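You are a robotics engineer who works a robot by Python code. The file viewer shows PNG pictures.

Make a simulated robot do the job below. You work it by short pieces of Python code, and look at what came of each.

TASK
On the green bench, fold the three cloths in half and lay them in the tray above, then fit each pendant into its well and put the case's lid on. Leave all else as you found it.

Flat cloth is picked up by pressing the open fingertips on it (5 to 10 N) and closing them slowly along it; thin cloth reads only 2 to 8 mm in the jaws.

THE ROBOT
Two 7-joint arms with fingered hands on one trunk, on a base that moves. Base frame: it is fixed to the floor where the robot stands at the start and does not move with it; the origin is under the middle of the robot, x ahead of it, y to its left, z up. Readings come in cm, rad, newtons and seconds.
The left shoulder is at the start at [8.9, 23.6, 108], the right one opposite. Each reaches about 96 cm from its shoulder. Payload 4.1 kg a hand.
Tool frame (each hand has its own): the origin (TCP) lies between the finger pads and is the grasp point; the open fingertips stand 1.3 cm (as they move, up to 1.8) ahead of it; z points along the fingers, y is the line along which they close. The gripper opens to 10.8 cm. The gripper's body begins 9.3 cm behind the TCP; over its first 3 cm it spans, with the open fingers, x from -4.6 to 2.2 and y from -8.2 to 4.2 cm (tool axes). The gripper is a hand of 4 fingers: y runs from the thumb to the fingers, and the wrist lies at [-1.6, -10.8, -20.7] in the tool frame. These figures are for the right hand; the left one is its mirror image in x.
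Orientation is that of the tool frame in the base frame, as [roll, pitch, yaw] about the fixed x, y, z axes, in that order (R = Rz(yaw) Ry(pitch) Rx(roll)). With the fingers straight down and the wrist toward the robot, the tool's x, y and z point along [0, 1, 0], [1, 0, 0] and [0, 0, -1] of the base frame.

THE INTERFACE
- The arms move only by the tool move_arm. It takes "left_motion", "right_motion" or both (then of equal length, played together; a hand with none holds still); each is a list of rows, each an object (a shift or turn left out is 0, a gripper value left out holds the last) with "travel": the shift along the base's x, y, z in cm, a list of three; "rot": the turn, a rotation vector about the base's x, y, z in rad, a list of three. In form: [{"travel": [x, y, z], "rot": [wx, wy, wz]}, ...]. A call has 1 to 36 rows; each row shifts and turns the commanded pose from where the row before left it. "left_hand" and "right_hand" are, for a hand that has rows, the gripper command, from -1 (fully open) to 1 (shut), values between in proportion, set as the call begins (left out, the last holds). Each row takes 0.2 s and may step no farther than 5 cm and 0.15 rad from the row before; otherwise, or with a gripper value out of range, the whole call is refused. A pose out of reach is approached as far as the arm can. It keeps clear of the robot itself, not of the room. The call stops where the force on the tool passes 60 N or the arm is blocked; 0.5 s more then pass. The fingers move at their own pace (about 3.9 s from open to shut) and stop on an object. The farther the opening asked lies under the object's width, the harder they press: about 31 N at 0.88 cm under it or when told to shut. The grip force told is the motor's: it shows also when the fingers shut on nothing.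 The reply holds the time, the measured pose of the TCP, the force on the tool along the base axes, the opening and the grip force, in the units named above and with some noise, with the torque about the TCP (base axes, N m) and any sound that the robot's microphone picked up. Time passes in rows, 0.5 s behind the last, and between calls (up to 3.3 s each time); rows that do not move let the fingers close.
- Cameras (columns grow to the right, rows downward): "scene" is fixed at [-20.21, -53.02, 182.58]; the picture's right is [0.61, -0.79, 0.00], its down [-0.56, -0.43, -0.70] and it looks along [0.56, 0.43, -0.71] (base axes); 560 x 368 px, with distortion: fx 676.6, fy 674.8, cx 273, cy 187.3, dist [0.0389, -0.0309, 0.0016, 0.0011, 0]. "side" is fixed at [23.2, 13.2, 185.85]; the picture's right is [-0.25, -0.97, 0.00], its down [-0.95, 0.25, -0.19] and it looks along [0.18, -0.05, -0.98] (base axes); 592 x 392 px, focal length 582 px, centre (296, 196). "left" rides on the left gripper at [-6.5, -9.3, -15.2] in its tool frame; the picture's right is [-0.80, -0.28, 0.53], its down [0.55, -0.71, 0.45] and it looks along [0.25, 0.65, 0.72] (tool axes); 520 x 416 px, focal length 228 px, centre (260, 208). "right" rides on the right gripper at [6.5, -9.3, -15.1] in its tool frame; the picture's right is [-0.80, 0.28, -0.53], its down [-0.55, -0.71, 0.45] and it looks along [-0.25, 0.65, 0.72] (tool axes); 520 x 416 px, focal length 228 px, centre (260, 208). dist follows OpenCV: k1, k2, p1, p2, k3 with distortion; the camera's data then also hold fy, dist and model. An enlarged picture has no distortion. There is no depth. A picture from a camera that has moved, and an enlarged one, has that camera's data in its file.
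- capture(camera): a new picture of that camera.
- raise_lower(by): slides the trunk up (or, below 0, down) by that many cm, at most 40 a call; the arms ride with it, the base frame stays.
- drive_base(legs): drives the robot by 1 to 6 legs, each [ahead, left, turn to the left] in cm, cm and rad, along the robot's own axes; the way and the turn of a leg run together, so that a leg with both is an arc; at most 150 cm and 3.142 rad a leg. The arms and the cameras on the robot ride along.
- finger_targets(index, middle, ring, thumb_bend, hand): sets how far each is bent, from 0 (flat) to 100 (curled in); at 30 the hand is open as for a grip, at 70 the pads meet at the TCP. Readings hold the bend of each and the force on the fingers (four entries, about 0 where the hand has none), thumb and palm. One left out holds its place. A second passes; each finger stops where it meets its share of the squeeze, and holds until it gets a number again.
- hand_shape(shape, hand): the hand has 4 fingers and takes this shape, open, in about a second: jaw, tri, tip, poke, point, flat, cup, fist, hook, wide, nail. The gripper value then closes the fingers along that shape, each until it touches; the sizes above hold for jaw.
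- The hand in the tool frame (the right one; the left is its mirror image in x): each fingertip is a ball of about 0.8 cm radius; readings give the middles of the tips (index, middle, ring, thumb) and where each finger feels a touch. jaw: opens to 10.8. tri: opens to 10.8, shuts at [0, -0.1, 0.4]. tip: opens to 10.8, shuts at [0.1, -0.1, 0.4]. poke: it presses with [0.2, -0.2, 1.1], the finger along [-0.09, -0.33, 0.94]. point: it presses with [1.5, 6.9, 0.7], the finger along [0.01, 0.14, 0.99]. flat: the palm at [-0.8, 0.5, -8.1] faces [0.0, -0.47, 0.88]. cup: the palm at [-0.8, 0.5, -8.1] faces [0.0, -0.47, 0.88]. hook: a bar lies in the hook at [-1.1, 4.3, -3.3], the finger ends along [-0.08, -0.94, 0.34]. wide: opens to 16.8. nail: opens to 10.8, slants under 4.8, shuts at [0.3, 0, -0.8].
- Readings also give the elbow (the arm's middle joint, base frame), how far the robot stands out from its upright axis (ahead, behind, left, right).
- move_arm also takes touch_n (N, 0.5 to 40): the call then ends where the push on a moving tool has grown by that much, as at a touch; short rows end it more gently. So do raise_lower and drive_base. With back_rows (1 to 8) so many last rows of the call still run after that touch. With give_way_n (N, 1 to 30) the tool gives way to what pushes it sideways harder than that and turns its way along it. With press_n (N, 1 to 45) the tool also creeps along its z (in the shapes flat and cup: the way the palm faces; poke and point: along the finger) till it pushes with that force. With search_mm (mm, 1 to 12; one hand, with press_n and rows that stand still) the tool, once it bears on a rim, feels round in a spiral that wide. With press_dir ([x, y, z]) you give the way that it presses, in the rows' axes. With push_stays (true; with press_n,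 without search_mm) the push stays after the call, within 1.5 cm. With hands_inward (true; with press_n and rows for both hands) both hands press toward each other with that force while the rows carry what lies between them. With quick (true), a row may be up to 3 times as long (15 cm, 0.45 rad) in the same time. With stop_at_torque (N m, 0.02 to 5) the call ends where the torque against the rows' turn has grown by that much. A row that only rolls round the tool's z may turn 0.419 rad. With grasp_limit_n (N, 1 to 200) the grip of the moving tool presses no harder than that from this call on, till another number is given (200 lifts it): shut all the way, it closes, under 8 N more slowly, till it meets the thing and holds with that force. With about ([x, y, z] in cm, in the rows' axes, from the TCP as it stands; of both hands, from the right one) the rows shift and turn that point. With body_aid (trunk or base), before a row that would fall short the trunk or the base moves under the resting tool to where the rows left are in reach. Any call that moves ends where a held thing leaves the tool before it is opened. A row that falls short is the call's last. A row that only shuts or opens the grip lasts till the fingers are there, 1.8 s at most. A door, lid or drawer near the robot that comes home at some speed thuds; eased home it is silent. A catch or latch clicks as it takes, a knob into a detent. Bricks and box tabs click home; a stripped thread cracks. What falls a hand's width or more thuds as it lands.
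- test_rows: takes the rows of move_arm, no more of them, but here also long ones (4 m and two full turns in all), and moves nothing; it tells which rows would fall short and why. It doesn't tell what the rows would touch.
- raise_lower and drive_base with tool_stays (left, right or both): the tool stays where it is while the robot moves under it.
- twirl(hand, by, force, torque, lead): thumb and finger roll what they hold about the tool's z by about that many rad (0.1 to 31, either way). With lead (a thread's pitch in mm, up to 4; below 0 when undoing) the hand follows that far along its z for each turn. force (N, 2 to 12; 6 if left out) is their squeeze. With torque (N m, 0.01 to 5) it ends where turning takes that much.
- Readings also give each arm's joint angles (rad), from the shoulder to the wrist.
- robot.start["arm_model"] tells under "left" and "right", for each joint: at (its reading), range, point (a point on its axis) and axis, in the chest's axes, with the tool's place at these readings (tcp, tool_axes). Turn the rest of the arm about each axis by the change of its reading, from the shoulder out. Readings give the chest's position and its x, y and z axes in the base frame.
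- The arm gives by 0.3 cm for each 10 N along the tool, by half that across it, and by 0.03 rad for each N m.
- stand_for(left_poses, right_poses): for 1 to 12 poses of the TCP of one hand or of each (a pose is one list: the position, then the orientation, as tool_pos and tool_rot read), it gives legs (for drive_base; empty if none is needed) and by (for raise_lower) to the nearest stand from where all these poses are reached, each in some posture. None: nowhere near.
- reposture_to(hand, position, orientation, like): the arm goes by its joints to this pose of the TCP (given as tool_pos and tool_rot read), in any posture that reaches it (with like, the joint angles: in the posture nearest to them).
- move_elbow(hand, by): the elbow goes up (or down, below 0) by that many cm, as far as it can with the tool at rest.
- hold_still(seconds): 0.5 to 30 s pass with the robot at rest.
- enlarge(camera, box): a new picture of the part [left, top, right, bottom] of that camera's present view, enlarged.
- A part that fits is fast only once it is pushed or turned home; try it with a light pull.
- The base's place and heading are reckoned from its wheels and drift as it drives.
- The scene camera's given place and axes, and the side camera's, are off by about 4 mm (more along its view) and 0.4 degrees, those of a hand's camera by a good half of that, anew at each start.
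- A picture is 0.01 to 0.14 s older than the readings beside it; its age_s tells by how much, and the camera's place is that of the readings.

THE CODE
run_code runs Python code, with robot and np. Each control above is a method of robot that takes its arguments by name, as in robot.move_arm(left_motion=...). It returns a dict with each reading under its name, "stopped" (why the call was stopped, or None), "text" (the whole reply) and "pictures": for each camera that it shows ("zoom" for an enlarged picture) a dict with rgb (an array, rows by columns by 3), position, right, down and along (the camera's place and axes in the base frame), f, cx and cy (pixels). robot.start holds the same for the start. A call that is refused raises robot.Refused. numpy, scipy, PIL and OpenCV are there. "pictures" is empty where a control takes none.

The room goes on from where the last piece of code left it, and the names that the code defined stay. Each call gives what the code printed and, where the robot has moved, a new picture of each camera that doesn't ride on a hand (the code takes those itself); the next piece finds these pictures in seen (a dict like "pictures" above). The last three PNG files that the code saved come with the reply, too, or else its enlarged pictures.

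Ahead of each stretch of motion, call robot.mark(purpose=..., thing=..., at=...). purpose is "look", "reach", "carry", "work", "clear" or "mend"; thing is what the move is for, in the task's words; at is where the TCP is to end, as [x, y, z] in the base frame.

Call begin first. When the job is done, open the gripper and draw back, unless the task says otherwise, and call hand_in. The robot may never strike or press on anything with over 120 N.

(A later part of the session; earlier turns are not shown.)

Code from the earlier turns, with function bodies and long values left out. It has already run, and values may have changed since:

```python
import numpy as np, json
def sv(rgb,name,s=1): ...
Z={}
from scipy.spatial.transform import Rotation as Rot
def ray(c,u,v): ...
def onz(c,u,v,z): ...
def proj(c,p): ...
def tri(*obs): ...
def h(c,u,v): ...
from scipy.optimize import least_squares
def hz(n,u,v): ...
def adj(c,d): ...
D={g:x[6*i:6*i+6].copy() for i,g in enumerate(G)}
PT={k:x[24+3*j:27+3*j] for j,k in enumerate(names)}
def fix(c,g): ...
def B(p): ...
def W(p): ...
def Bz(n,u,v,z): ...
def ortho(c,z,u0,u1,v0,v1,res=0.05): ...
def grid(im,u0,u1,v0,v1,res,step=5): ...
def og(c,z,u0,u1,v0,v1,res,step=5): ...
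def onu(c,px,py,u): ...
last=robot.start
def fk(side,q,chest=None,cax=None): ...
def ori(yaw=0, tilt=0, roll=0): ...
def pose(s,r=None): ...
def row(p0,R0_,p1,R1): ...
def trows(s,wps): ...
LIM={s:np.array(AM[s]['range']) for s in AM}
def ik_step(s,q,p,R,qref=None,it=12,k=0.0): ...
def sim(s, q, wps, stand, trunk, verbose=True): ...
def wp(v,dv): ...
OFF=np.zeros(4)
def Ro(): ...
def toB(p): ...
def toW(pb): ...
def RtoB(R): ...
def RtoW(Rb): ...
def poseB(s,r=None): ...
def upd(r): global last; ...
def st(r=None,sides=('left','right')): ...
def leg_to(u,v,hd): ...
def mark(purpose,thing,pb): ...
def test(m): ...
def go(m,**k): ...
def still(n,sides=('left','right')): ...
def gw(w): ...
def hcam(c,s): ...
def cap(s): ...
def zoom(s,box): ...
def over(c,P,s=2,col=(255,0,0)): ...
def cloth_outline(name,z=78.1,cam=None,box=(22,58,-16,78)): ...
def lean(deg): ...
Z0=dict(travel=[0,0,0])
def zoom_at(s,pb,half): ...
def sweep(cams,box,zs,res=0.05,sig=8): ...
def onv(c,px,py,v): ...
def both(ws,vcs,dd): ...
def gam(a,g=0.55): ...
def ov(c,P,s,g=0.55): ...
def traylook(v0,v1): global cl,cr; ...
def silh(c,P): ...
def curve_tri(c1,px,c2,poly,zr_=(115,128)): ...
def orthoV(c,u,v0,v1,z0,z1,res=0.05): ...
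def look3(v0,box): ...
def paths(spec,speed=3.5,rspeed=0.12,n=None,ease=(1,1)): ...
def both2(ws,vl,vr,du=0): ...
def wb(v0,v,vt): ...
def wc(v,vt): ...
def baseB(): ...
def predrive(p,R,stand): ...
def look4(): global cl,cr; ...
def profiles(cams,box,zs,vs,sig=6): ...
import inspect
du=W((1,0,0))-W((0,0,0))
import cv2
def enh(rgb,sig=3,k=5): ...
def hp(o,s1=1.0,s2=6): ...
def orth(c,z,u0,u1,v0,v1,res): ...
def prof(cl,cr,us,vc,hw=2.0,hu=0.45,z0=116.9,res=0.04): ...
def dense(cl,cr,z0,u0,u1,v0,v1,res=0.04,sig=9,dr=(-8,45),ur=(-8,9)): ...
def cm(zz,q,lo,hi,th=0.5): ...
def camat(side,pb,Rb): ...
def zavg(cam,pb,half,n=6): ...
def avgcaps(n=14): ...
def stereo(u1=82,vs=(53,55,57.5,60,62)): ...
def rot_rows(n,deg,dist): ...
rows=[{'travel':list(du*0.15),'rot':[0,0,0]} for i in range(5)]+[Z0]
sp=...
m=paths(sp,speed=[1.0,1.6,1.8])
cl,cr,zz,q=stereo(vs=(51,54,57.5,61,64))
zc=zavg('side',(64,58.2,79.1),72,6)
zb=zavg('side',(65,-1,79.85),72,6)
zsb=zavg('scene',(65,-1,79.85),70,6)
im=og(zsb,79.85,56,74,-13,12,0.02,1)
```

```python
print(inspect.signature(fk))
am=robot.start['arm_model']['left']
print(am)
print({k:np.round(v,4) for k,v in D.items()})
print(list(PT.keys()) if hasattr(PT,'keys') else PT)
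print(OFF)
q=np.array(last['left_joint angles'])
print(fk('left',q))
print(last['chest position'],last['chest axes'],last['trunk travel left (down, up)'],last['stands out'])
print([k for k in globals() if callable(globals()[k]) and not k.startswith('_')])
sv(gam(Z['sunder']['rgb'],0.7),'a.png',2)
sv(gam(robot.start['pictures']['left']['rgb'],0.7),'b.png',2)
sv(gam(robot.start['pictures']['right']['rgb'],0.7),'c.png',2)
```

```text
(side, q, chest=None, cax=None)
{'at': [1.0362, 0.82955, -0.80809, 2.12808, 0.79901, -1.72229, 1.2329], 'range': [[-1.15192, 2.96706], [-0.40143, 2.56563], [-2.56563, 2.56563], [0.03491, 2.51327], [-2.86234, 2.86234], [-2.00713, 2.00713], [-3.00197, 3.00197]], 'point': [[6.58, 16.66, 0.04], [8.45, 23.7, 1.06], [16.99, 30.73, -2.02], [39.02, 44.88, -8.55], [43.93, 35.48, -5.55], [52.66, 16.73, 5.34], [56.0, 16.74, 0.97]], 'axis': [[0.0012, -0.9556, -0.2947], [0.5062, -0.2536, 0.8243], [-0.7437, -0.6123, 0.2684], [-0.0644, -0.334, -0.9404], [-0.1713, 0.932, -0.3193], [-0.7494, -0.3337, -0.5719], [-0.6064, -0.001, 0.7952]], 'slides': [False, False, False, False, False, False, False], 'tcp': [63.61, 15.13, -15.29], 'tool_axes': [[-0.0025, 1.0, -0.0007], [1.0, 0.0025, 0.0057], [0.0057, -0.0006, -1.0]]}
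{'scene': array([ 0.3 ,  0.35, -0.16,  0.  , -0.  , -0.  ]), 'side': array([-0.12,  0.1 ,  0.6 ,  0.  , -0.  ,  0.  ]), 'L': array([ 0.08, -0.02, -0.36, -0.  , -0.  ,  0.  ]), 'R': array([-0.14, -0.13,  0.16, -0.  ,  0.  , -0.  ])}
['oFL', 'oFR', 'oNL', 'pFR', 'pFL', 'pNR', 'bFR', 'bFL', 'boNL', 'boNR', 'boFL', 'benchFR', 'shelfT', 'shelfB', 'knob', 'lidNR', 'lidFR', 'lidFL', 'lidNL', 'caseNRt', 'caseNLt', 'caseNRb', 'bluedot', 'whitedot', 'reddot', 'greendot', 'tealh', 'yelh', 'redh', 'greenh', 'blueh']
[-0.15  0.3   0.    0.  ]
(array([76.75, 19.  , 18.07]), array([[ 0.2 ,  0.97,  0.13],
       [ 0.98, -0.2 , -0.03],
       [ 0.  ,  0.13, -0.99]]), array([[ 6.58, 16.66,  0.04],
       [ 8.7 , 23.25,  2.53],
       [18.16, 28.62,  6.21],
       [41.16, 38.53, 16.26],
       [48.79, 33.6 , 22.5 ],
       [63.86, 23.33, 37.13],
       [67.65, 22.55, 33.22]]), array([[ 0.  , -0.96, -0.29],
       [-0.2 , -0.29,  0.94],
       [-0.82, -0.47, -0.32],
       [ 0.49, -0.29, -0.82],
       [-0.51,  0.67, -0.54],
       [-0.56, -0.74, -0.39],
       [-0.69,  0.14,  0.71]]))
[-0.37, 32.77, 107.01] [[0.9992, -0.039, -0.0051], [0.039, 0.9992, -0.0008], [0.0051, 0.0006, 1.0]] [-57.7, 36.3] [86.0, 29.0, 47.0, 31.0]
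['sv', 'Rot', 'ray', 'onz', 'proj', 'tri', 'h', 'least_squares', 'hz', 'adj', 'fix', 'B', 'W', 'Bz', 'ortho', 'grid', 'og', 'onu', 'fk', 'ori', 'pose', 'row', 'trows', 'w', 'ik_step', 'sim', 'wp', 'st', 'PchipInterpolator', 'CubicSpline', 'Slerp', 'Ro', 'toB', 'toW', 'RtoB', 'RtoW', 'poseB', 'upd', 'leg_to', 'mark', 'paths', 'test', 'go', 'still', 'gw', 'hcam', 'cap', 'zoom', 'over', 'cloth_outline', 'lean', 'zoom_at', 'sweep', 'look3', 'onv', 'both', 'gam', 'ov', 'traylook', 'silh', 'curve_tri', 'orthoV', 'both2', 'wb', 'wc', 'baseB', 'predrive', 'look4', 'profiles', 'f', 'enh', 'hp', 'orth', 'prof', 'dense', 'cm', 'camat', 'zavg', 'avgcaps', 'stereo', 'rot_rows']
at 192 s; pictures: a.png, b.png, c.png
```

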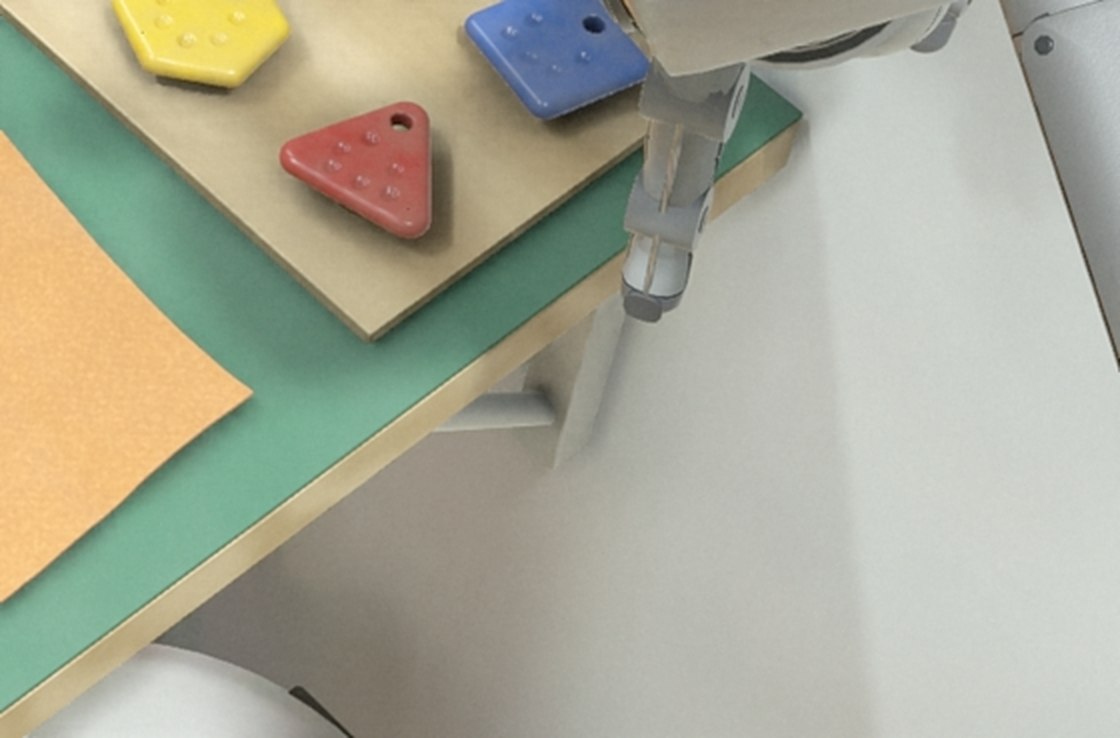

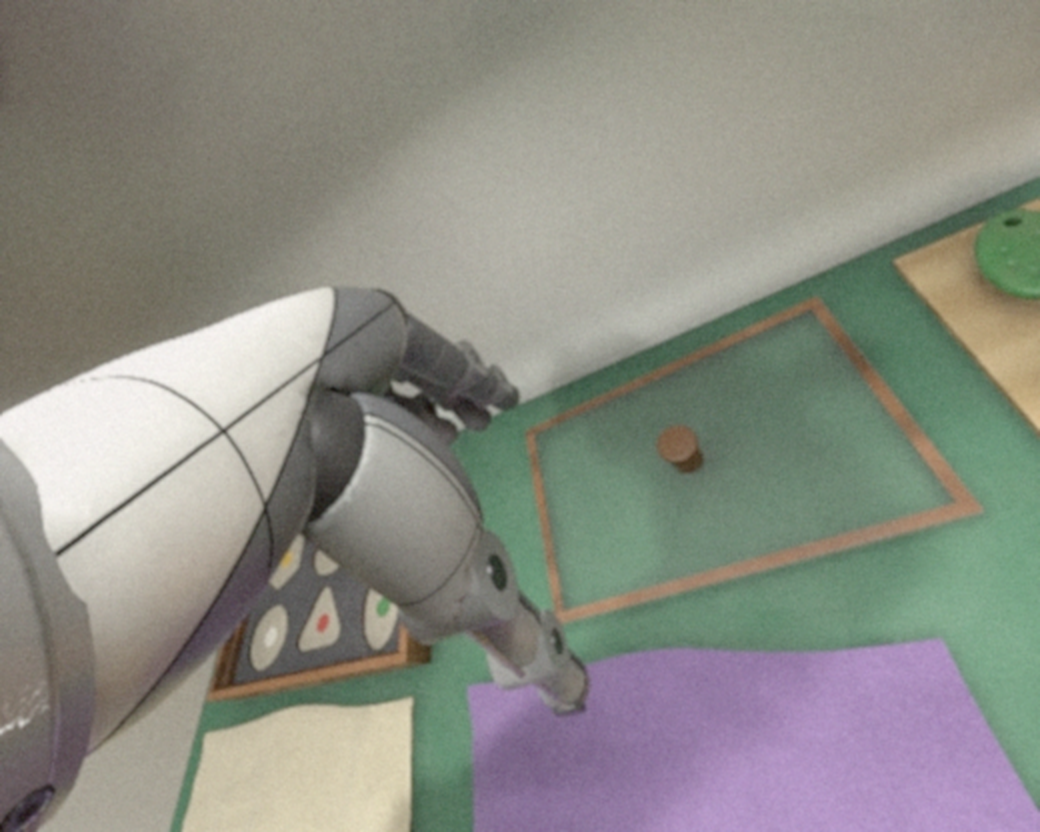

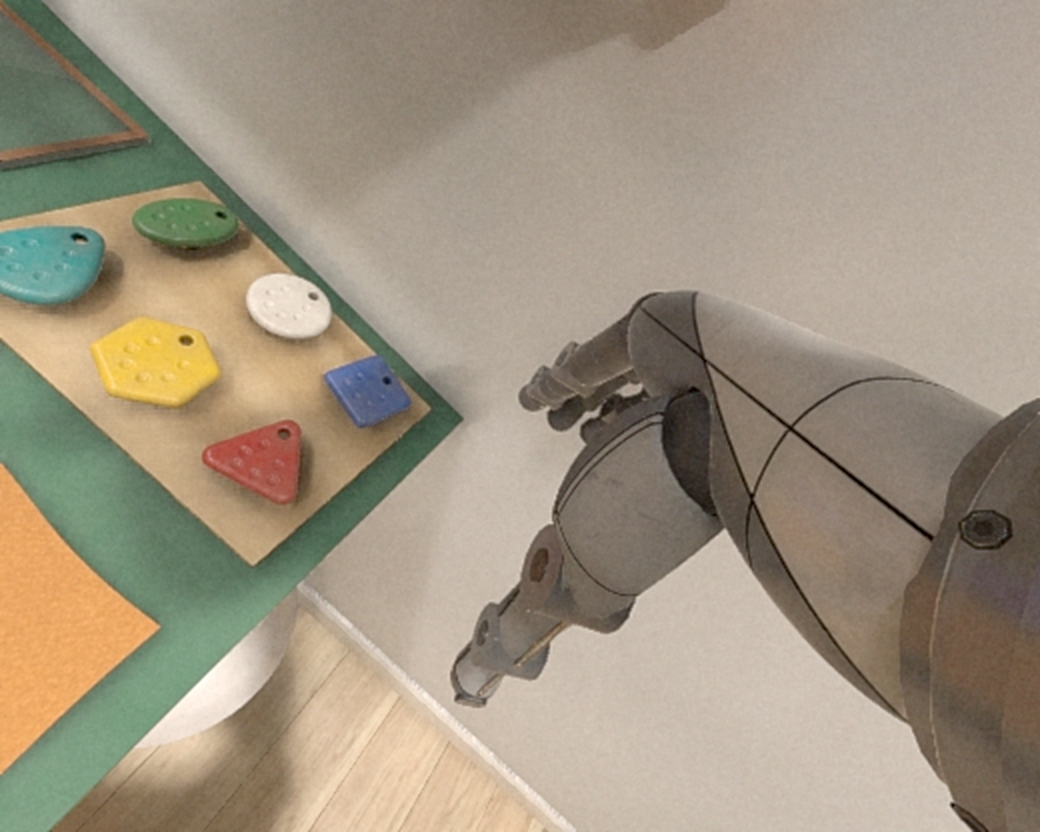

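```python
zb2=zavg('scene',(70,-10,108),60,4); sv(gam(zb2['rgb'],0.7),'a.png',2)
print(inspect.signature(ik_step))
r_=sim('left',np.array(last['left_joint angles']),[((55,66,127),ori(0,7))],tuple(baseB()),0)
print(type(r_),r_)
import dis
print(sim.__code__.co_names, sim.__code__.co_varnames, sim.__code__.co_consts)
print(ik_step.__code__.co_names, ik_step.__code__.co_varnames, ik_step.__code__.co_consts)
print(ori(-50,0,20), ori(-50,20,0))
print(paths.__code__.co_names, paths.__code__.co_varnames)
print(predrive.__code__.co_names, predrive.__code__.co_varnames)
```

```text
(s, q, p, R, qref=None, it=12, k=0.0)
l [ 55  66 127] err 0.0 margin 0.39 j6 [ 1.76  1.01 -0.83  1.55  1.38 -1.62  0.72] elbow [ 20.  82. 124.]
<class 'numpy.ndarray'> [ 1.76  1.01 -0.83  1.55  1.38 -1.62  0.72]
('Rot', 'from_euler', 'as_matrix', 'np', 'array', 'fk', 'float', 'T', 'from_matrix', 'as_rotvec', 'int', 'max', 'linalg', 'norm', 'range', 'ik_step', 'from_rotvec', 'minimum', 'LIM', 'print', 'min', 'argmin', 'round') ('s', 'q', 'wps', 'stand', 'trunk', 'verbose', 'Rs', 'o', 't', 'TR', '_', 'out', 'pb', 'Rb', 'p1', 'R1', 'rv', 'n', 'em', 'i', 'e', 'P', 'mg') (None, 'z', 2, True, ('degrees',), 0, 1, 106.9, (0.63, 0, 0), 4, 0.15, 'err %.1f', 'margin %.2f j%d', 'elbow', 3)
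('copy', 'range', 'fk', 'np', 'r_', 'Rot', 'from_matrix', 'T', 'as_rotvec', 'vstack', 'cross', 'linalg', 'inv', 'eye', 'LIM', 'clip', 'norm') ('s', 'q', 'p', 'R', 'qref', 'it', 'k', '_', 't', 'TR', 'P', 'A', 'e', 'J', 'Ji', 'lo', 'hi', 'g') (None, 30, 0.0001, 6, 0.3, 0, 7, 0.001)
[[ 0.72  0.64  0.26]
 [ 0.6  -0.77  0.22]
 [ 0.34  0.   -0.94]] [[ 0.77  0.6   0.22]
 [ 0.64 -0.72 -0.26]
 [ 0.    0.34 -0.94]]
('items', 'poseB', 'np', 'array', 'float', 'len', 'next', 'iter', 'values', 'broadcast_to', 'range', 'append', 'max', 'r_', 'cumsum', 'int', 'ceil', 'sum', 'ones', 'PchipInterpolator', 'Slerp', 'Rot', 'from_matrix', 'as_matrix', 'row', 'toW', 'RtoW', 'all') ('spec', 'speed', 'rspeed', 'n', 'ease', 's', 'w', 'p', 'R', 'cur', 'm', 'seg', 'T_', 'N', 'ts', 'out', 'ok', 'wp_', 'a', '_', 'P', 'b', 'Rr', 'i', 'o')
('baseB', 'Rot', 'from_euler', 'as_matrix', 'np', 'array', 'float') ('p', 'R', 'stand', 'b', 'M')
at 192 s; pictures: a.png
```

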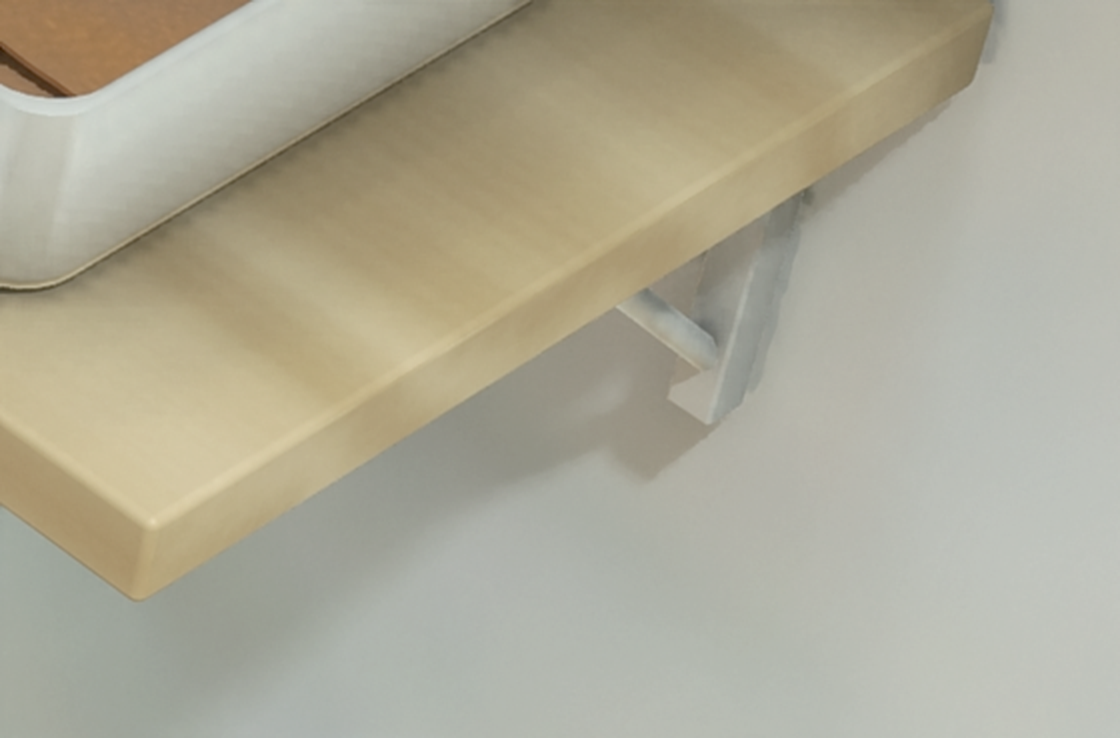

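```python
print('bracket',np.round(B(onu(zb2,742/2,405/2,74.8)),1), np.round(B(onu(zb2,715/2,355/2,73.8)),1))
pbk=B(onu(zb2,715/2,355/2,73.8)); print('brace',np.round(B(onv(zb2,630/2,297/2,pbk[1])),1))
def links(s,q,stand,trunk=0):
    Rs=Rot.from_euler('z',stand[2],degrees=True).as_matrix()
    o=np.array([stand[0],stand[1],106.9+trunk])+Rs@np.array([0.63,0,0])
    t,TR,P,A=fk(s,q)
    return o+Rs@t, Rs@TR, o+P@Rs.T, A@Rs.T, o, Rs
def spheres(s,q,stand,trunk=0):
    t,TR,P,A,o,Rs=links(s,q,stand,trunk)
    foot=P[4]+A[4]*np.dot(P[5]-P[4],A[4])
    S=[('elbow',P[3],8.0)]
    for f in np.linspace(0,1,6): S.append(('fore',P[4]+(foot-P[4])*f,5.2 if f<0.3 else 4.6))
    d=(P[5]-foot); d/=np.linalg.norm(d)
    S+= [('j6',P[5],6.3),('j6b',P[5]+d*2.5,5.8),('j7',P[6],4.8)]
    for f in (0.3,0.6,0.85): S.append(('upper',P[1]+(P[3]-P[1])*f,6))
    sx=1 if s=='right' else -1
    for nm,p,r in [('cam',(6.5,-9.3,-15.2),2.5),('palm',(-3.2,2.6,-9.8),1.6),('palm',(-2,-3,-13),3.5),('pip',(-3,3.4,-5),1.1),('idx',(0.9,5.9,-4),1.1)]:
        S.append((nm,t+TR@(np.array(p)*[sx,1,1]),r))
    return S
def segd(p,a,b):
    a=np.array(a,float);b=np.array(b,float); f=np.clip(np.dot(p-a,b-a)/np.dot(b-a,b-a),0,1); return np.linalg.norm(p-a-f*(b-a))
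def boxd(p,lo,hi):
    d=np.maximum(np.maximum(np.array(lo)-p,p-np.array(hi)),0); return np.linalg.norm(d)
def clear(s,q,stand,trunk=0):
    out={}
    for nm,p,r in spheres(s,q,stand,trunk):
        for ob,d in [('wall',74.8-p[0]),('shelf',boxd(p,(54.3,-13.3,113),(75,77,120))),('bench',boxd(p,(26.7,-14.3,70),(75,75.8,80.7))),('brR',segd(p,(74,-7.5,103),(59,-7.5,114))-1.2),('brL',segd(p,(74,70.5,103),(59,70.5,114))-1.2),('door',101-p[1])]:
            if ob not in out or d-r<out[ob][0]: out[ob]=(round(float(d-r),1),nm)
    return out
def run(s,q,wps,stand,trunk=0,verbose=True):
    res=[]
    for nm,pb,Rb in wps:
        q=sim(s,q,[(pb,Rb)],stand,trunk,verbose=False)
        t,TR,P,A,o,Rs=links(s,q,stand,trunk)
        err=np.linalg.norm(t-np.array(pb)); mg=np.minimum(q-LIM[s][:,0],LIM[s][:,1]-q) if isinstance(LIM,dict) else np.minimum(q-LIM[:,0],LIM[:,1]-q)
        c=clear(s,q,stand,trunk); cm_=sorted(c.items(),key=lambda x:x[1][0])[:3]
        if verbose: print('%-8s'%nm,'e%.1f'%err,'mg %.2f j%d'%(mg.min(),mg.argmin()+1),np.round(q,2),'el',np.round(P[3]),[(k,)+v for k,v in cm_ if v[0]<5])
        res.append((nm,err,mg.min(),c,q.copy()))
    return q,res
PICK={'hex':((61.5,-0.9),-19,0),'tri':((61.3,-8.3),-47,0),'tear':((61.2,6.4),-55,0),'oval':((68.9,6.6),-95,15),'round':((69.65,-1.1),-60,20),'sq':((69.3,-8.6),-57,20)}
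PUT={'hex':((67.3,65.2),-30,0),'tri':((60.3,58.25),-60,0),'tear':((67.2,58.25),-73,0),'oval':((60.3,51),-84,15),'round':((60.3,65.4),-45,20),'sq':((67.5,51),-45,20)}
wps=[('pre',(42,20,92),ori(-10,0,0))]
for k in PICK:
    for tag,Dd in (('p',PICK),('w',PUT)):
        (u,v),y,r=Dd[k]; wps.append((tag+k,(u,v,82.5),ori(y,0,r)))
wps+=[('lid',(64.6,25.3,81),ori(-30,0,0)),('lidw',(63.9,58.25,85),ori(-33,0,0))]
q0=sim('left',np.array(last['left_joint angles']),[((50,66,127),ori(0,7)),((43,66,124),ori(0,3)),((40,55,105),ori(0,0))],tuple(baseB()),0,verbose=False)
for stand in [(-4,9.5,0)]:
    for tr in (0,-10):
        print(stand,tr); run('left',q0,wps,stand,tr)
```

```text
bracket [ 75.2   7.7 105.1] [ 74.2   7.7 106.7]
brace [96.7 32.4 80.4]
(-4, 9.5, 0) 0
pre      e6.5 mg 0.00 j4 [ 1.19  0.99 -1.04  2.51  0.95 -1.76  1.66] el [ 35.  57. 105.] []
phex     e0.0 mg 0.65 j6 [ 1.31  0.41 -1.28  1.73  0.74 -1.36  1.29] el [ 43.  37. 100.] [('shelf', 2.6, 'j6b'), ('bench', 4.7, 'idx')]
whex     e0.0 mg 0.96 j5 [ 1.03  1.31 -1.03  1.2   1.9  -0.93 -0.54] el [ 25.  66. 107.] [('brL', 1.5, 'j6'), ('wall', 1.7, 'idx'), ('shelf', 2.9, 'fore')]
ptri     e0.0 mg 0.73 j2 [ 1.4   0.33 -1.32  1.56  0.97 -1.03  0.8 ] el [ 43.  33. 103.] [('shelf', 2.9, 'j6b'), ('bench', 4.7, 'idx')]
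wtri     e0.0 mg 0.72 j5 [ 1.01  1.41 -1.04  1.42  2.15 -1.07 -0.97] el [ 23.  67. 109.] [('shelf', 2.0, 'fore'), ('brL', 3.0, 'j6'), ('bench', 4.7, 'idx')]
ptear    e0.0 mg 0.69 j4 [ 1.34  0.7  -1.34  1.82  1.13 -0.89  0.55] el [ 41.  47. 105.] [('shelf', 3.2, 'j6b'), ('bench', 4.7, 'idx')]
wtear    e0.0 mg 0.59 j6 [ 1.19  1.08 -1.04  0.83  2.13 -1.42 -1.34] el [ 33.  60. 107.] [('brL', -2.5, 'j6'), ('shelf', 1.4, 'fore'), ('wall', 2.2, 'palm')]
poval    e0.0 mg 1.00 j2 [ 1.39  0.6  -1.27  1.42  1.7  -0.86 -0.73] el [ 42.  43. 106.] [('wall', 0.8, 'j6b'), ('shelf', 3.1, 'fore'), ('bench', 4.3, 'idx')]
woval    e0.0 mg 0.73 j5 [ 1.03  1.42 -1.07  1.64  2.13 -0.96 -1.3 ] el [ 22.  68. 110.] [('shelf', 2.4, 'fore'), ('bench', 4.3, 'idx')]
pround   e0.0 mg 0.81 j2 [ 1.39  0.41 -1.36  1.48  0.89 -0.95  0.38] el [ 43.  36. 103.] [('wall', 1.4, 'pip'), ('shelf', 3.4, 'j6b'), ('bench', 4.2, 'idx')]
wround   e0.0 mg 0.79 j4 [ 1.05  1.62 -1.33  1.72  1.76 -0.51 -0.63] el [ 16.  70. 114.] [('bench', 4.2, 'idx')]
psq      e0.0 mg 0.62 j2 [ 1.46  0.21 -1.39  1.28  0.88 -0.96  0.47] el [ 43.  28. 104.] [('wall', 1.6, 'pip'), ('brR', 1.8, 'j6b'), ('shelf', 3.3, 'j6b')]
wsq      e0.0 mg 0.74 j4 [ 1.15  1.38 -1.36  1.77  1.26 -0.59 -0.06] el [ 24.  66. 110.] [('wall', 3.0, 'pip'), ('shelf', 3.9, 'j6b'), ('bench', 4.2, 'idx')]
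lid      e0.0 mg 0.60 j4 [ 1.18  1.02 -1.29  1.92  0.97 -0.91  0.8 ] el [ 34.  58. 105.] [('bench', 3.2, 'idx'), ('wall', 4.4, 'idx'), ('shelf', 4.4, 'j6b')]
lidw     e0.0 mg 0.95 j4 [ 1.11  1.46 -1.19  1.56  1.87 -0.8  -0.32] el [ 22.  68. 111.] [('shelf', 1.0, 'j6'), ('brL', 2.0, 'j6b')]
(-4, 9.5, 0) -10
pre      e3.8 mg 0.00 j4 [ 1.45  1.07 -0.88  2.51  1.34 -1.73  1.65] el [ 35.  57. 105.] []
phex     e0.0 mg 0.58 j6 [ 1.48  0.47 -1.21  1.77  0.93 -1.43  1.27] el [44. 37. 98.] [('shelf', 2.6, 'j6b'), ('bench', 4.7, 'idx')]
whex     e0.0 mg 0.88 j6 [ 1.12  1.35 -0.91  1.21  1.85 -1.12 -0.47] el [ 25.  66. 100.] [('brL', 1.5, 'j6'), ('wall', 1.7, 'idx'), ('shelf', 3.4, 'fore')]
ptri     e0.0 mg 0.77 j2 [ 1.53  0.37 -1.21  1.58  1.13 -1.14  0.76] el [44. 33. 99.] [('shelf', 3.0, 'j6b'), ('bench', 4.7, 'idx')]
wtri     e0.0 mg 0.73 j6 [ 1.06  1.44 -0.85  1.42  2.1  -1.27 -0.85] el [ 22.  68. 101.] [('shelf', 2.3, 'fore'), ('brL', 3.0, 'j6'), ('bench', 4.7, 'idx')]
ptear    e0.0 mg 0.67 j4 [ 1.42  0.73 -1.17  1.84  1.3  -1.06  0.5 ] el [41. 47. 99.] [('shelf', 3.3, 'j6b'), ('bench', 4.7, 'idx')]
wtear    e0.0 mg 0.42 j6 [ 1.27  1.12 -0.88  0.85  2.03 -1.58 -1.22] el [ 33.  60. 100.] [('brL', -2.5, 'j6'), ('shelf', 1.5, 'fore'), ('wall', 2.2, 'palm')]
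poval    e0.0 mg 0.93 j6 [ 1.44  0.61 -1.07  1.43  1.69 -1.07 -0.68] el [43. 42. 98.] [('wall', 0.7, 'j6b'), ('shelf', 3.8, 'j6'), ('bench', 4.3, 'idx')]
woval    e0.0 mg 0.77 j5 [ 1.03  1.44 -0.82  1.64  2.1  -1.18 -1.16] el [ 22.  68. 101.] [('shelf', 2.9, 'fore'), ('bench', 4.3, 'idx')]
pround   e0.0 mg 0.84 j2 [ 1.5   0.44 -1.22  1.51  1.02 -1.09  0.31] el [44. 36. 98.] [('wall', 1.4, 'pip'), ('shelf', 3.5, 'j6b'), ('bench', 4.2, 'idx')]
wround   e0.0 mg 0.79 j4 [ 1.    1.67 -1.01  1.72  1.8  -0.77 -0.62] el [ 14.  70. 105.] [('bench', 4.2, 'idx')]
psq      e0.0 mg 0.65 j2 [ 1.56  0.25 -1.25  1.32  0.99 -1.11  0.38] el [43. 28. 98.] [('wall', 1.6, 'pip'), ('brR', 2.0, 'j6b'), ('shelf', 3.4, 'j6b')]
wsq      e0.0 mg 0.73 j4 [ 1.14  1.4  -1.06  1.78  1.41 -0.86 -0.18] el [ 24.  67. 101.] [('wall', 3.0, 'pip'), ('shelf', 4.1, 'j6b'), ('bench', 4.2, 'idx')]
lid      e0.0 mg 0.57 j4 [ 1.25  1.04 -1.1   1.95  1.16 -1.1   0.71] el [34. 58. 98.] [('bench', 3.2, 'idx'), ('wall', 4.4, 'idx'), ('shelf', 4.5, 'j6b')]
lidw     e0.0 mg 0.95 j6 [ 1.11  1.47 -0.93  1.54  1.83 -1.06 -0.26] el [ 22.  68. 103.] [('shelf', 1.0, 'j6'), ('brL', 1.9, 'j6b')]
at 192 s; pictures: none, as the robot has not moved
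```

```python
print('bracket',np.round(onu(zb2,742/2,405/2,74.8),1), np.round(onu(zb2,715/2,355/2,73.8),1))
pbk=onu(zb2,715/2,355/2,73.8); print('brace',np.round(onv(zb2,630/2,297/2,pbk[1]),1))
dL=camat('left',np.array((41.85,69.31,94.4)),ori(0,1)); dR=camat('right',np.array((42.4,50.94,94.47)),ori(0,1))
print('left bracket',np.round(onu(dL,281/2,103/2,74.8),1),np.round(onu(dL,175/2,10/2,74.8),1))
for px in [(975,0),(1040,85),(920,0),(1040,155)]:
    print(px,[np.round(B(onz(dR,px[0]/2,px[1]/2,z)),1) for z in (113.2,114.2)])
```

```text
bracket [ 74.8 -10.9 105.1] [ 73.8 -10.7 106.7]
brace [ 70.5 -10.7 109.9]
left bracket [ 74.8  72.4 105.6] [ 74.8  73.2 112.4]
(975, 0) [array([ 57.2,  48.9, 113.2]), array([ 63.7,  46.7, 114.2])]
(1040, 85) [array([ 56.7,  45.1, 113.2]), array([ 63. ,  41.9, 114.2])]
(920, 0) [array([ 65.3,  48. , 113.2]), array([ 73.8,  45.5, 114.2])]
(1040, 155) [array([ 64.5,  37.9, 113.2]), array([ 72.8,  32.8, 114.2])]
at 192 s; pictures: none, as the robot has not moved
```

```python
def clear(s,q,stand,trunk=0):
    out={}
    for nm,p,r in spheres(s,q,stand,trunk):
        for ob,d in [('wall',74.8-p[0]),('shelf',boxd(p,(54.3,-13.3,113.2),(75,77,120))),('bench',boxd(p,(26.7,-14.3,70),(75,75.8,80.7))),('brR',segd(p,(74,-9.9,105.5),(66,-9.9,114))-1.2),('brL',segd(p,(74,73.3,105.5),(66,73.3,114))-1.2),('door',101-p[1])]:
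            if ob not in out or d-r<out[ob][0]: out[ob]=(round(float(d-r),1),nm)
    return out
from scipy.ndimage import map_coordinates, label
from scipy.spatial import ConvexHull
zc=zavg('side',(64,58.2,79.1),60,10)
res=0.02
def px_of(c,Pb):
    Pb=np.atleast_2d(np.array(Pb,float)); o=W((0,0,0)); eu=W((1,0,0))-o; ev=W((0,1,0))-o
    P=o+Pb[:,:1]*eu+Pb[:,1:2]*ev+Pb[:,2:3]*np.array([0,0,1.])
    return proj(c,P)
def sample(c,Pb):
    p=px_of(c,Pb); return np.stack([map_coordinates(np.asarray(c['rgb'],np.float32)[...,k],[p[:,1],p[:,0]],order=1,mode='nearest') for k in range(3)],1)
WELL0={'round':(60.3,65.43),'tri':(60.3,58.24),'oval':(60.3,51.0),'hex':(67.5,65.4),'tear':(67.5,58.2),'sq':(67.5,51.0)}
def radial_edge(c,cen,z,r0,r1,n=180,mode='grad',dr=0.01):
    th=np.linspace(0,2*np.pi,n,endpoint=False); rs=np.arange(r0,r1,dr); out=[]
    for t in th:
        P=np.c_[cen[0]+rs*np.cos(t),cen[1]+rs*np.sin(t),np.full(len(rs),z)]
        s=sample(c,P); s=cv2.GaussianBlur(s,(1,0),0.01,sigmaY=3)
        g=np.linalg.norm(np.gradient(s,axis=0),axis=1) if mode=='grad' else -np.gradient(s.mean(1))
        k=np.argmax(g[3:-3])+3; w_=slice(max(k-6,0),k+7); kk=np.average(np.arange(len(g))[w_],weights=np.maximum(g[w_]-0.5*g[k],1e-6))
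        out.append(r0+kk*dr)
    out=np.array(out); return np.c_[cen[0]+out*np.cos(th),cen[1]+out*np.sin(th)]
def circfit(P):
    f_=lambda x: np.hypot(P[:,0]-x[0],P[:,1]-x[1])-x[2]
    r=least_squares(f_,[*P.mean(0),1],loss='soft_l1',f_scale=0.02); return r.x,np.median(np.abs(r.fun))
DOT={}; FL={}
for k,c0_ in WELL0.items():
    x,e=circfit(radial_edge(zc,c0_,78.63,0.4,1.2,90)); DOT[k]=x[:2]
    FL[k]=radial_edge(zc,x[:2],78.63,1.3,3.5,180,'dark')
    d=FL[k]-x[:2]
    print(k,np.round(x,3),round(e,3),'u',np.round([d[:,0].min(),d[:,0].max()],2),'v',np.round([d[:,1].min(),d[:,1].max()],2))
print(np.round(B(zc['position']),2))
```

```text
round [60.28 65.44  0.8 ] 0.003 u [-2.53  2.69] v [-2.53  2.68]
tri [60.31 58.23  0.79] 0.003 u [-1.81  2.99] v [-2.57  2.71]
oval [60.34 51.02  0.8 ] 0.003 u [-2.95  3.09] v [-1.88  1.99]
hex [67.49 65.47  0.79] 0.003 u [-2.8   2.98] v [-2.52  2.67]
tear [67.53 58.26  0.79] 0.002 u [-2.93  3.07] v [-2.32  2.44]
sq [67.56 51.05  0.79] 0.002 u [-2.23  2.4 ] v [-2.29  2.4 ]
[ 19.12  18.55 186.45]
at 192 s; pictures: 824_zoom.png, 826_zoom.png, 828_zoom.png
```

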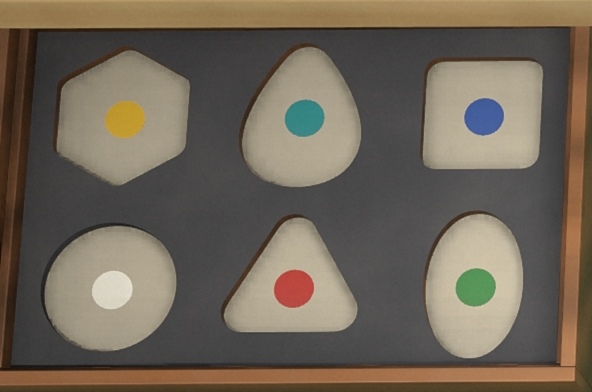

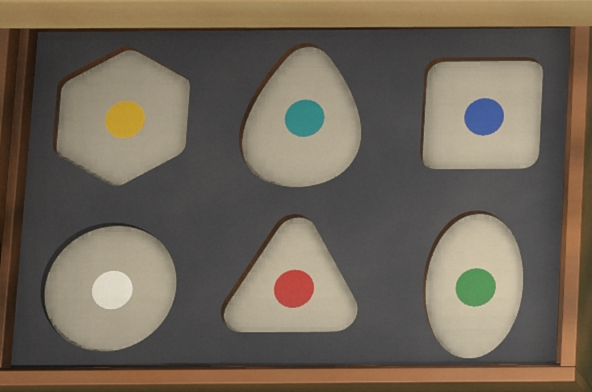

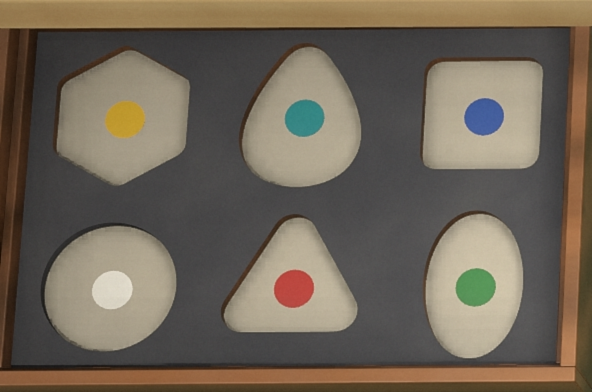

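```python
TH_=np.radians(np.arange(0,360,3.0)); NV=np.c_[np.cos(TH_),np.sin(TH_)]
def r2(a): a=np.radians(a); return np.array([[np.cos(a),-np.sin(a)],[np.sin(a),np.cos(a)]])
HS={}
for k in DOT:
    d=(FL[k]-DOT[k])@r2(0.25)
    dl=(DOT[k]-[19.12,18.55])/107.8*0.38
    h_=(d@NV.T).max(0)-np.minimum(0,NV@dl)
    h_=0.5*(h_+np.r_[h_[0],h_[:0:-1]])
    HS[k]=h_-0.19
    print(k,np.round(HS[k][[0,10,15,20,30,40,45,50,60]],2))
from scipy.spatial import HalfspaceIntersection
def outline(k,off=0.0):
    hs=HalfspaceIntersection(np.c_[NV,-(HS[k]+off)],np.zeros(2)).intersections
    return hs[ConvexHull(hs).vertices]
def model3(k,T=0.7,r=0.25):
    pts=[]
    for a in np.radians([0,22.5,45,67.5,90]):
        o=outline(k,-r+r*np.cos(a))
        for sg in (1,-1): pts.append(np.c_[o,np.full(len(o),sg*(T/2-r+r*np.sin(a)))])
    return np.vstack(pts)
def place(M,x):
    R=Rot.from_euler('zyx',[x[3]]+(list(x[4:6]) if len(x)>4 else [0,0]),degrees=True).as_matrix()
    return M@R.T+np.array(x[:3])
DIRS=np.c_[np.cos(np.linspace(0,2*np.pi,720,endpoint=False)),np.sin(np.linspace(0,2*np.pi,720,endpoint=False))]
def sil_pts(c,P,n=140):
    p=px_of(c,P); hl=p[ConvexHull(p).vertices]; hl=np.vstack([hl,hl[:1]])
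    s=np.r_[0,np.cumsum(np.linalg.norm(np.diff(hl,axis=0),axis=1))]; t=np.linspace(0,s[-1],n,endpoint=False)
    f_=lambda t:np.c_[np.interp(t%s[-1],s,hl[:,0]),np.interp(t%s[-1],s,hl[:,1])]
    q=f_(t); tg=f_(t+s[-1]/n/2)-f_(t-s[-1]/n/2); nn=np.c_[tg[:,1],-tg[:,0]]; nn/=np.linalg.norm(nn,axis=1)[:,None]
    if np.mean(np.sum(nn*(q-q.mean(0)),1))<0: nn=-nn
    return q,nn,s[-1]
def chroma(s):
    s=s+6; return s/s.sum(-1,keepdims=True)
def edges(c,P,rng=0.25,key=None,size=16.):
    q,nn,per=sil_pts(c,P); pc=per/size
    rs=np.arange(-rng*pc,rng*pc,0.25)
    X=q[:,None,:]+rs[None,:,None]*nn[:,None,:]
    img=np.asarray(c['rgb'],np.float32)
    s=np.stack([map_coordinates(img[...,k],[X[...,1],X[...,0]],order=1,mode='nearest') for k in range(3)],-1)
    from scipy.ndimage import gaussian_filter1d
    s=gaussian_filter1d(s,4,axis=1,mode='nearest')
    g=np.linalg.norm(np.gradient(s,axis=1),axis=2)
    k=g[:,3:-3].argmax(1)+3
    E=q+rs[k][:,None]*nn
    H_,W_=img.shape[:2]
    ok=(g.max(1)>0.8)&(k>3)&(k<len(rs)-4)&(E[:,0]>2)&(E[:,0]<W_-3)&(E[:,1]>2)&(E[:,1]<H_-3)
    return E,ok,pc
def sdist(c,P,E):
    p=px_of(c,P); eq=ConvexHull(p).equations
    return (E@eq[:,:2].T+eq[:,2]).max(1)
def fitobj(cams,k,x0,free,T=0.7,r=0.25,rng=(0.3,0.15,0.1),masks=None,prior=None):
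    M=model3(k,T,r); x=np.array(x0,float)
    for rg in rng:
        obs=[]
        for i,c in enumerate(cams):
            E,ok,pc=edges(c,place(M,x),rg)
            if masks and masks[i] is not None: ok&=masks[i](E)
            obs.append((c,E[ok],pc))
        def f_(y):
            xx=x.copy(); xx[free]=y; P=place(M,xx)
            return np.concatenate([sdist(c,P,E)/pc for c,E,pc in obs]+([prior(xx)] if prior else []))
        rr=least_squares(f_,x[free],loss='cauchy',f_scale=0.02,x_scale=np.array([1,1,1,20,20,20])[free],diff_step=None)
        x[free]=rr.x
    return x,np.median(np.abs(rr.fun)),obs
P0={'hex':(61.5,-0.85,11),'tri':(61.4,-8.25,13),'tear':(61.4,6.45,18),'oval':(68.85,6.62,-11),'round':(69.65,-1.08,-11),'sq':(69.3,-8.6,-12)}
PC={}
for k,(u,v,y) in P0.items():
    PC[k]=(zavg('side',(u,v,79.5),48,3),zavg('scene',(u,v,79.5),46,3))
def shelfmask(c):
    return lambda E: np.array([B(onz(c,a,b,79.85))[0]<70.7 for a,b in E])
for T,r in [(0.5,0.2),(0.6,0.25),(0.7,0.25),(0.8,0.3),(0.8,0.39)]:
    out=[]
    for k in ('hex','tri','tear'):
        u,v,y=P0[k]; x,e,obs=fitobj(PC[k],k,[u,v,79.5,y],[0,1,2,3],T,r)
        out.append((k,np.round(x,2).tolist(),round(e,3)))
    print(T,r,out)
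```

```text
round [2.5  2.49 2.5  2.5  2.5  2.5  2.49 2.49 2.49]
tri [2.8  2.52 2.17 1.76 2.52 2.79 2.71 2.52 1.77]
oval [2.9  2.67 2.41 2.13 1.8  2.13 2.42 2.68 2.9 ]
hex [2.79 2.49 2.7  2.8  2.49 2.78 2.67 2.48 2.78]
tear [2.88 2.6  2.26 1.97 2.26 2.68 2.8  2.89 2.91]
sq [2.21 2.82 2.9  2.82 2.21 2.82 2.91 2.82 2.21]
0.5 0.2 [('hex', [61.61, -0.88, 79.44, 8.96], np.float64(0.008)), ('tri', [61.61, -8.32, 79.45, 13.83], np.float64(0.014)), ('tear', [61.6, 6.55, 79.46, 15.2], np.float64(0.019))]
0.6 0.25 [('hex', [61.61, -0.88, 79.45, 8.94], np.float64(0.009)), ('tri', [61.62, -8.32, 79.44, 13.86], np.float64(0.015)), ('tear', [61.6, 6.55, 79.45, 15.26], np.float64(0.013))]
0.7 0.25 [('hex', [61.61, -0.87, 79.43, 8.91], np.float64(0.017)), ('tri', [61.62, -8.32, 79.4, 13.89], np.float64(0.028)), ('tear', [61.61, 6.55, 79.43, 15.16], np.float64(0.018))]
0.8 0.3 [('hex', [61.62, -0.88, 79.4, 8.94], np.float64(0.018)), ('tri', [61.61, -8.32, 79.38, 13.88], np.float64(0.018)), ('tear', [61.61, 6.55, 79.42, 15.08], np.float64(0.019))]
0.8 0.39 [('hex', [61.61, -0.88, 79.45, 8.94], np.float64(0.007)), ('tri', [61.62, -8.32, 79.44, 13.84], np.float64(0.011)), ('tear', [61.6, 6.55, 79.45, 15.1], np.float64(0.012))]
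at 192 s; pictures: 896_zoom.png, 898_zoom.png, 900_zoom.png
```

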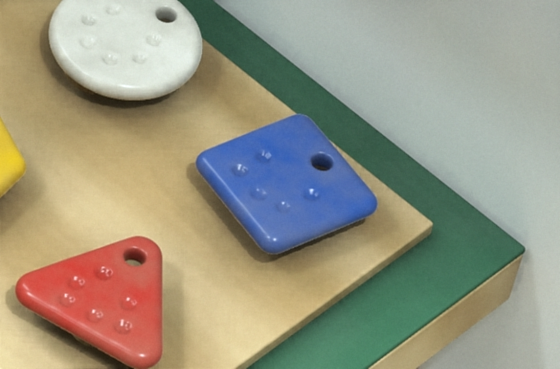

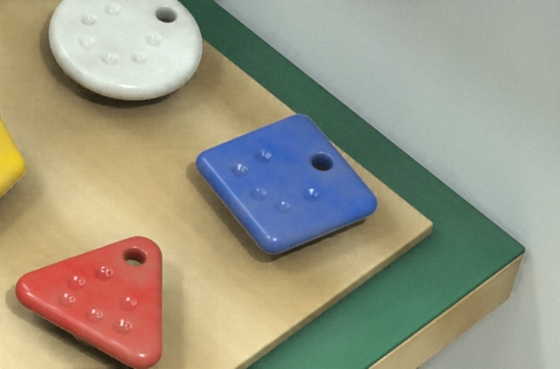

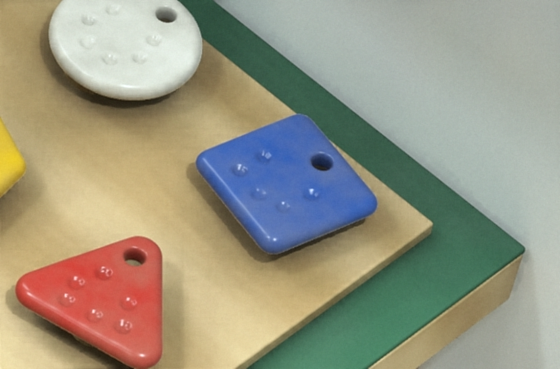

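```python
TT,RR=0.7,0.32
PEN={}
ims=[]
for k,(u,v,y) in P0.items():
    free=[0,1,3] if k!='round' else [0,1]
    x,e,obs=fitobj(PC[k],k,[u,v,79.45,y],free,TT,RR,masks=[shelfmask(PC[k][0]),None])
    PEN[k]=x; print(k,np.round(x,2),round(e,3))
    row_=[]
    for c,E,pc in obs:
        im=np.ascontiguousarray(c['rgb']).astype(np.uint8).copy()
        q,nn,_=sil_pts(c,place(model3(k,TT,RR),x),70)
        for a in q: cv2.circle(im,(int(round(a[0])),int(round(a[1]))),1,(255,0,255),-1)
        cx,cy=q.mean(0).astype(int); im=cv2.copyMakeBorder(im,150,150,150,150,cv2.BORDER_CONSTANT); row_.append(im[cy+10:cy+290,cx+10:cx+290])
    ims.append(np.vstack(row_))
sv(np.hstack(ims),'a.png',1)
```

```text
hex [61.6  -0.88 79.45  8.95] 0.008
tri [61.61 -8.32 79.45 13.85] 0.013
tear [61.6   6.55 79.45 15.15] 0.013
oval [ 69.07   6.56  79.45 -11.09] 0.013
round [ 69.89  -1.15  79.45 -11.  ] 0.021
sq [ 69.51  -8.65  79.45 -12.55] 0.009
at 192 s; pictures: a.png
```

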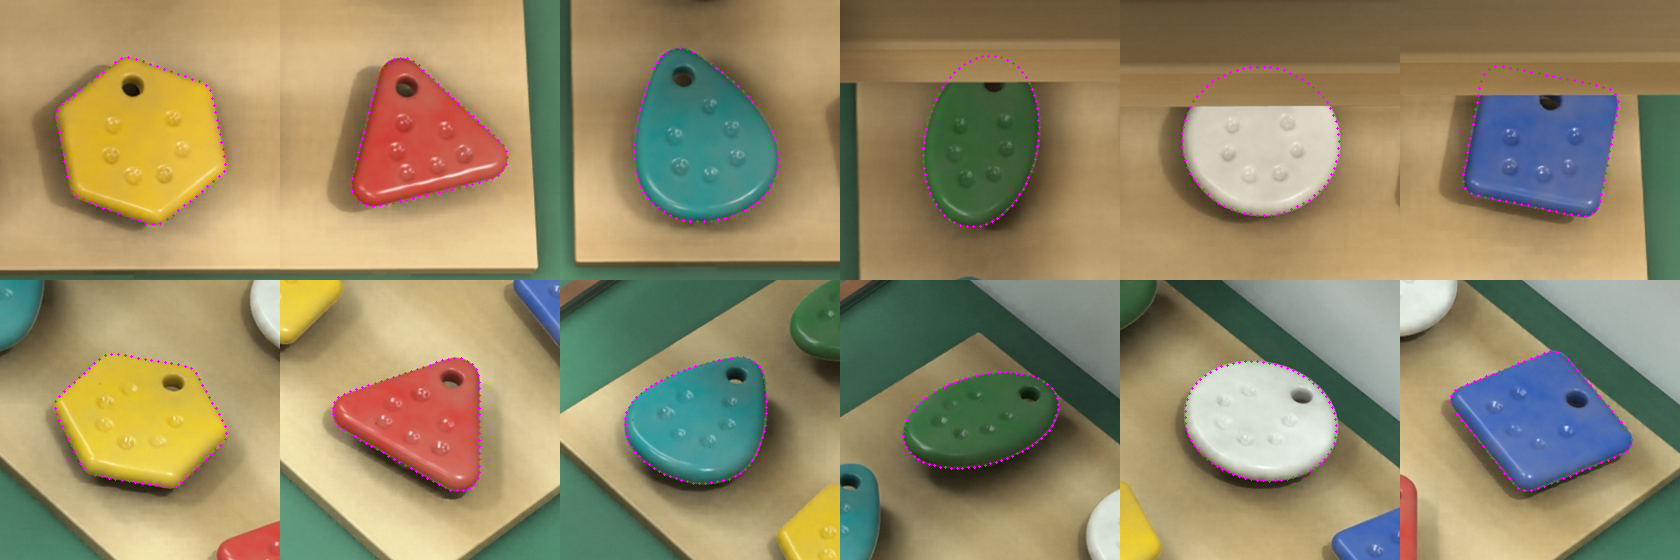

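```python
def pinch(k,phi,off):
    # line with direction phi (deg, object frame) shifted by off to its left; ball centres on it
    d=r2(phi)@[1,0]; n_=r2(phi)@[0,1]; p0=off*n_
    den=NV@d; t=(HS[k]+0.8-NV@p0)/np.where(np.abs(den)<1e-9,1e-9,den)
    i1=np.argmin(np.where(den>1e-6,t,1e9)); i0=np.argmax(np.where(den<-1e-6,t,-1e9))
    b1=p0+t[i1]*d; b0=p0+t[i0]*d; c1=b1-0.8*NV[i1]; c0=b0-0.8*NV[i0]
    l=(c1-c0)/np.linalg.norm(c1-c0)
    ang=[np.degrees(np.arccos(np.clip(l@NV[i1],-1,1))),np.degrees(np.arccos(np.clip(-l@NV[i0],-1,1)))]
    o=outline(k); x,y=o.T; cr_=x*np.roll(y,-1)-np.roll(x,-1)*y; com=np.array([((x+np.roll(x,-1))*cr_).sum(),((y+np.roll(y,-1))*cr_).sum()])/(3*cr_.sum())
    return dict(phi=phi,mid=(b0+b1)/2,w=np.linalg.norm(b1-b0)-1.6,b0=b0,b1=b1,ang=np.round(ang,0),com=float(l[0]*(com-c0)[1]-l[1]*(com-c0)[0]))
for phi in (-60,-65,-70,-75,-80,-90):
    for off in (-0.3,-0.5,-0.7):
        g=pinch('tear',phi,off); print(phi,off,round(g['w'],2),g['ang'],round(g['com'],2))
for k,phi,off in [('hex',-40,0),('tri',-60,0),('oval',-82,0),('oval',-90,0),('round',-45,0),('sq',-45,0)]:
    g=pinch(k,phi,off); print(k,phi,round(g['w'],2),g['ang'],round(g['com'],2),np.round(DOT[k]+g['b0'],2),np.round(DOT[k]+g['b1'],2))
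```

```text
-60 -0.3 4.61 [8. 8.] 0.03
-60 -0.5 4.61 [8. 5.] 0.21
-60 -0.7 4.57 [10.  5.] 0.34
-65 -0.3 4.56 [2. 8.] 0.07
-65 -0.5 4.57 [5. 5.] 0.22
-65 -0.7 4.56 [4. 2.] 0.39
-70 -0.3 4.5 [ 1. 13.] 0.1
-70 -0.5 4.54 [0. 9.] 0.28
-70 -0.7 4.54 [3. 3.] 0.42
-75 -0.3 4.47 [ 5. 13.] 0.13
-75 -0.5 4.51 [2. 7.] 0.27
-75 -0.7 4.53 [1. 4.] 0.43
-80 -0.3 4.43 [ 7. 14.] 0.15
-80 -0.5 4.49 [ 4. 11.] 0.31
-80 -0.7 4.52 [2. 4.] 0.45
-90 -0.3 4.4 [12. 12.] 0.17
-90 -0.5 4.46 [6. 6.] 0.29
-90 -0.7 4.5 [3. 3.] 0.44
hex -40 5.06 [13. 10.] 0.02 [64.95 67.61] [70.05 63.33]
tri -60 4.54 [0. 0.] -0.0 [58.52 61.34] [61.59 56.02]
oval -82 3.63 [7. 7.] -0.0 [59.98 53.6 ] [60.71 48.43]
oval -90 3.6 [0. 0.] -0.0 [60.34 53.62] [60.34 48.42]
round -45 4.99 [0. 3.] -0.02 [57.95 67.77] [62.61 63.11]
sq -45 5.8 [0. 0.] -0.0 [64.94 53.67] [70.18 48.44]
at 192 s; pictures: none, as the robot has not moved
```

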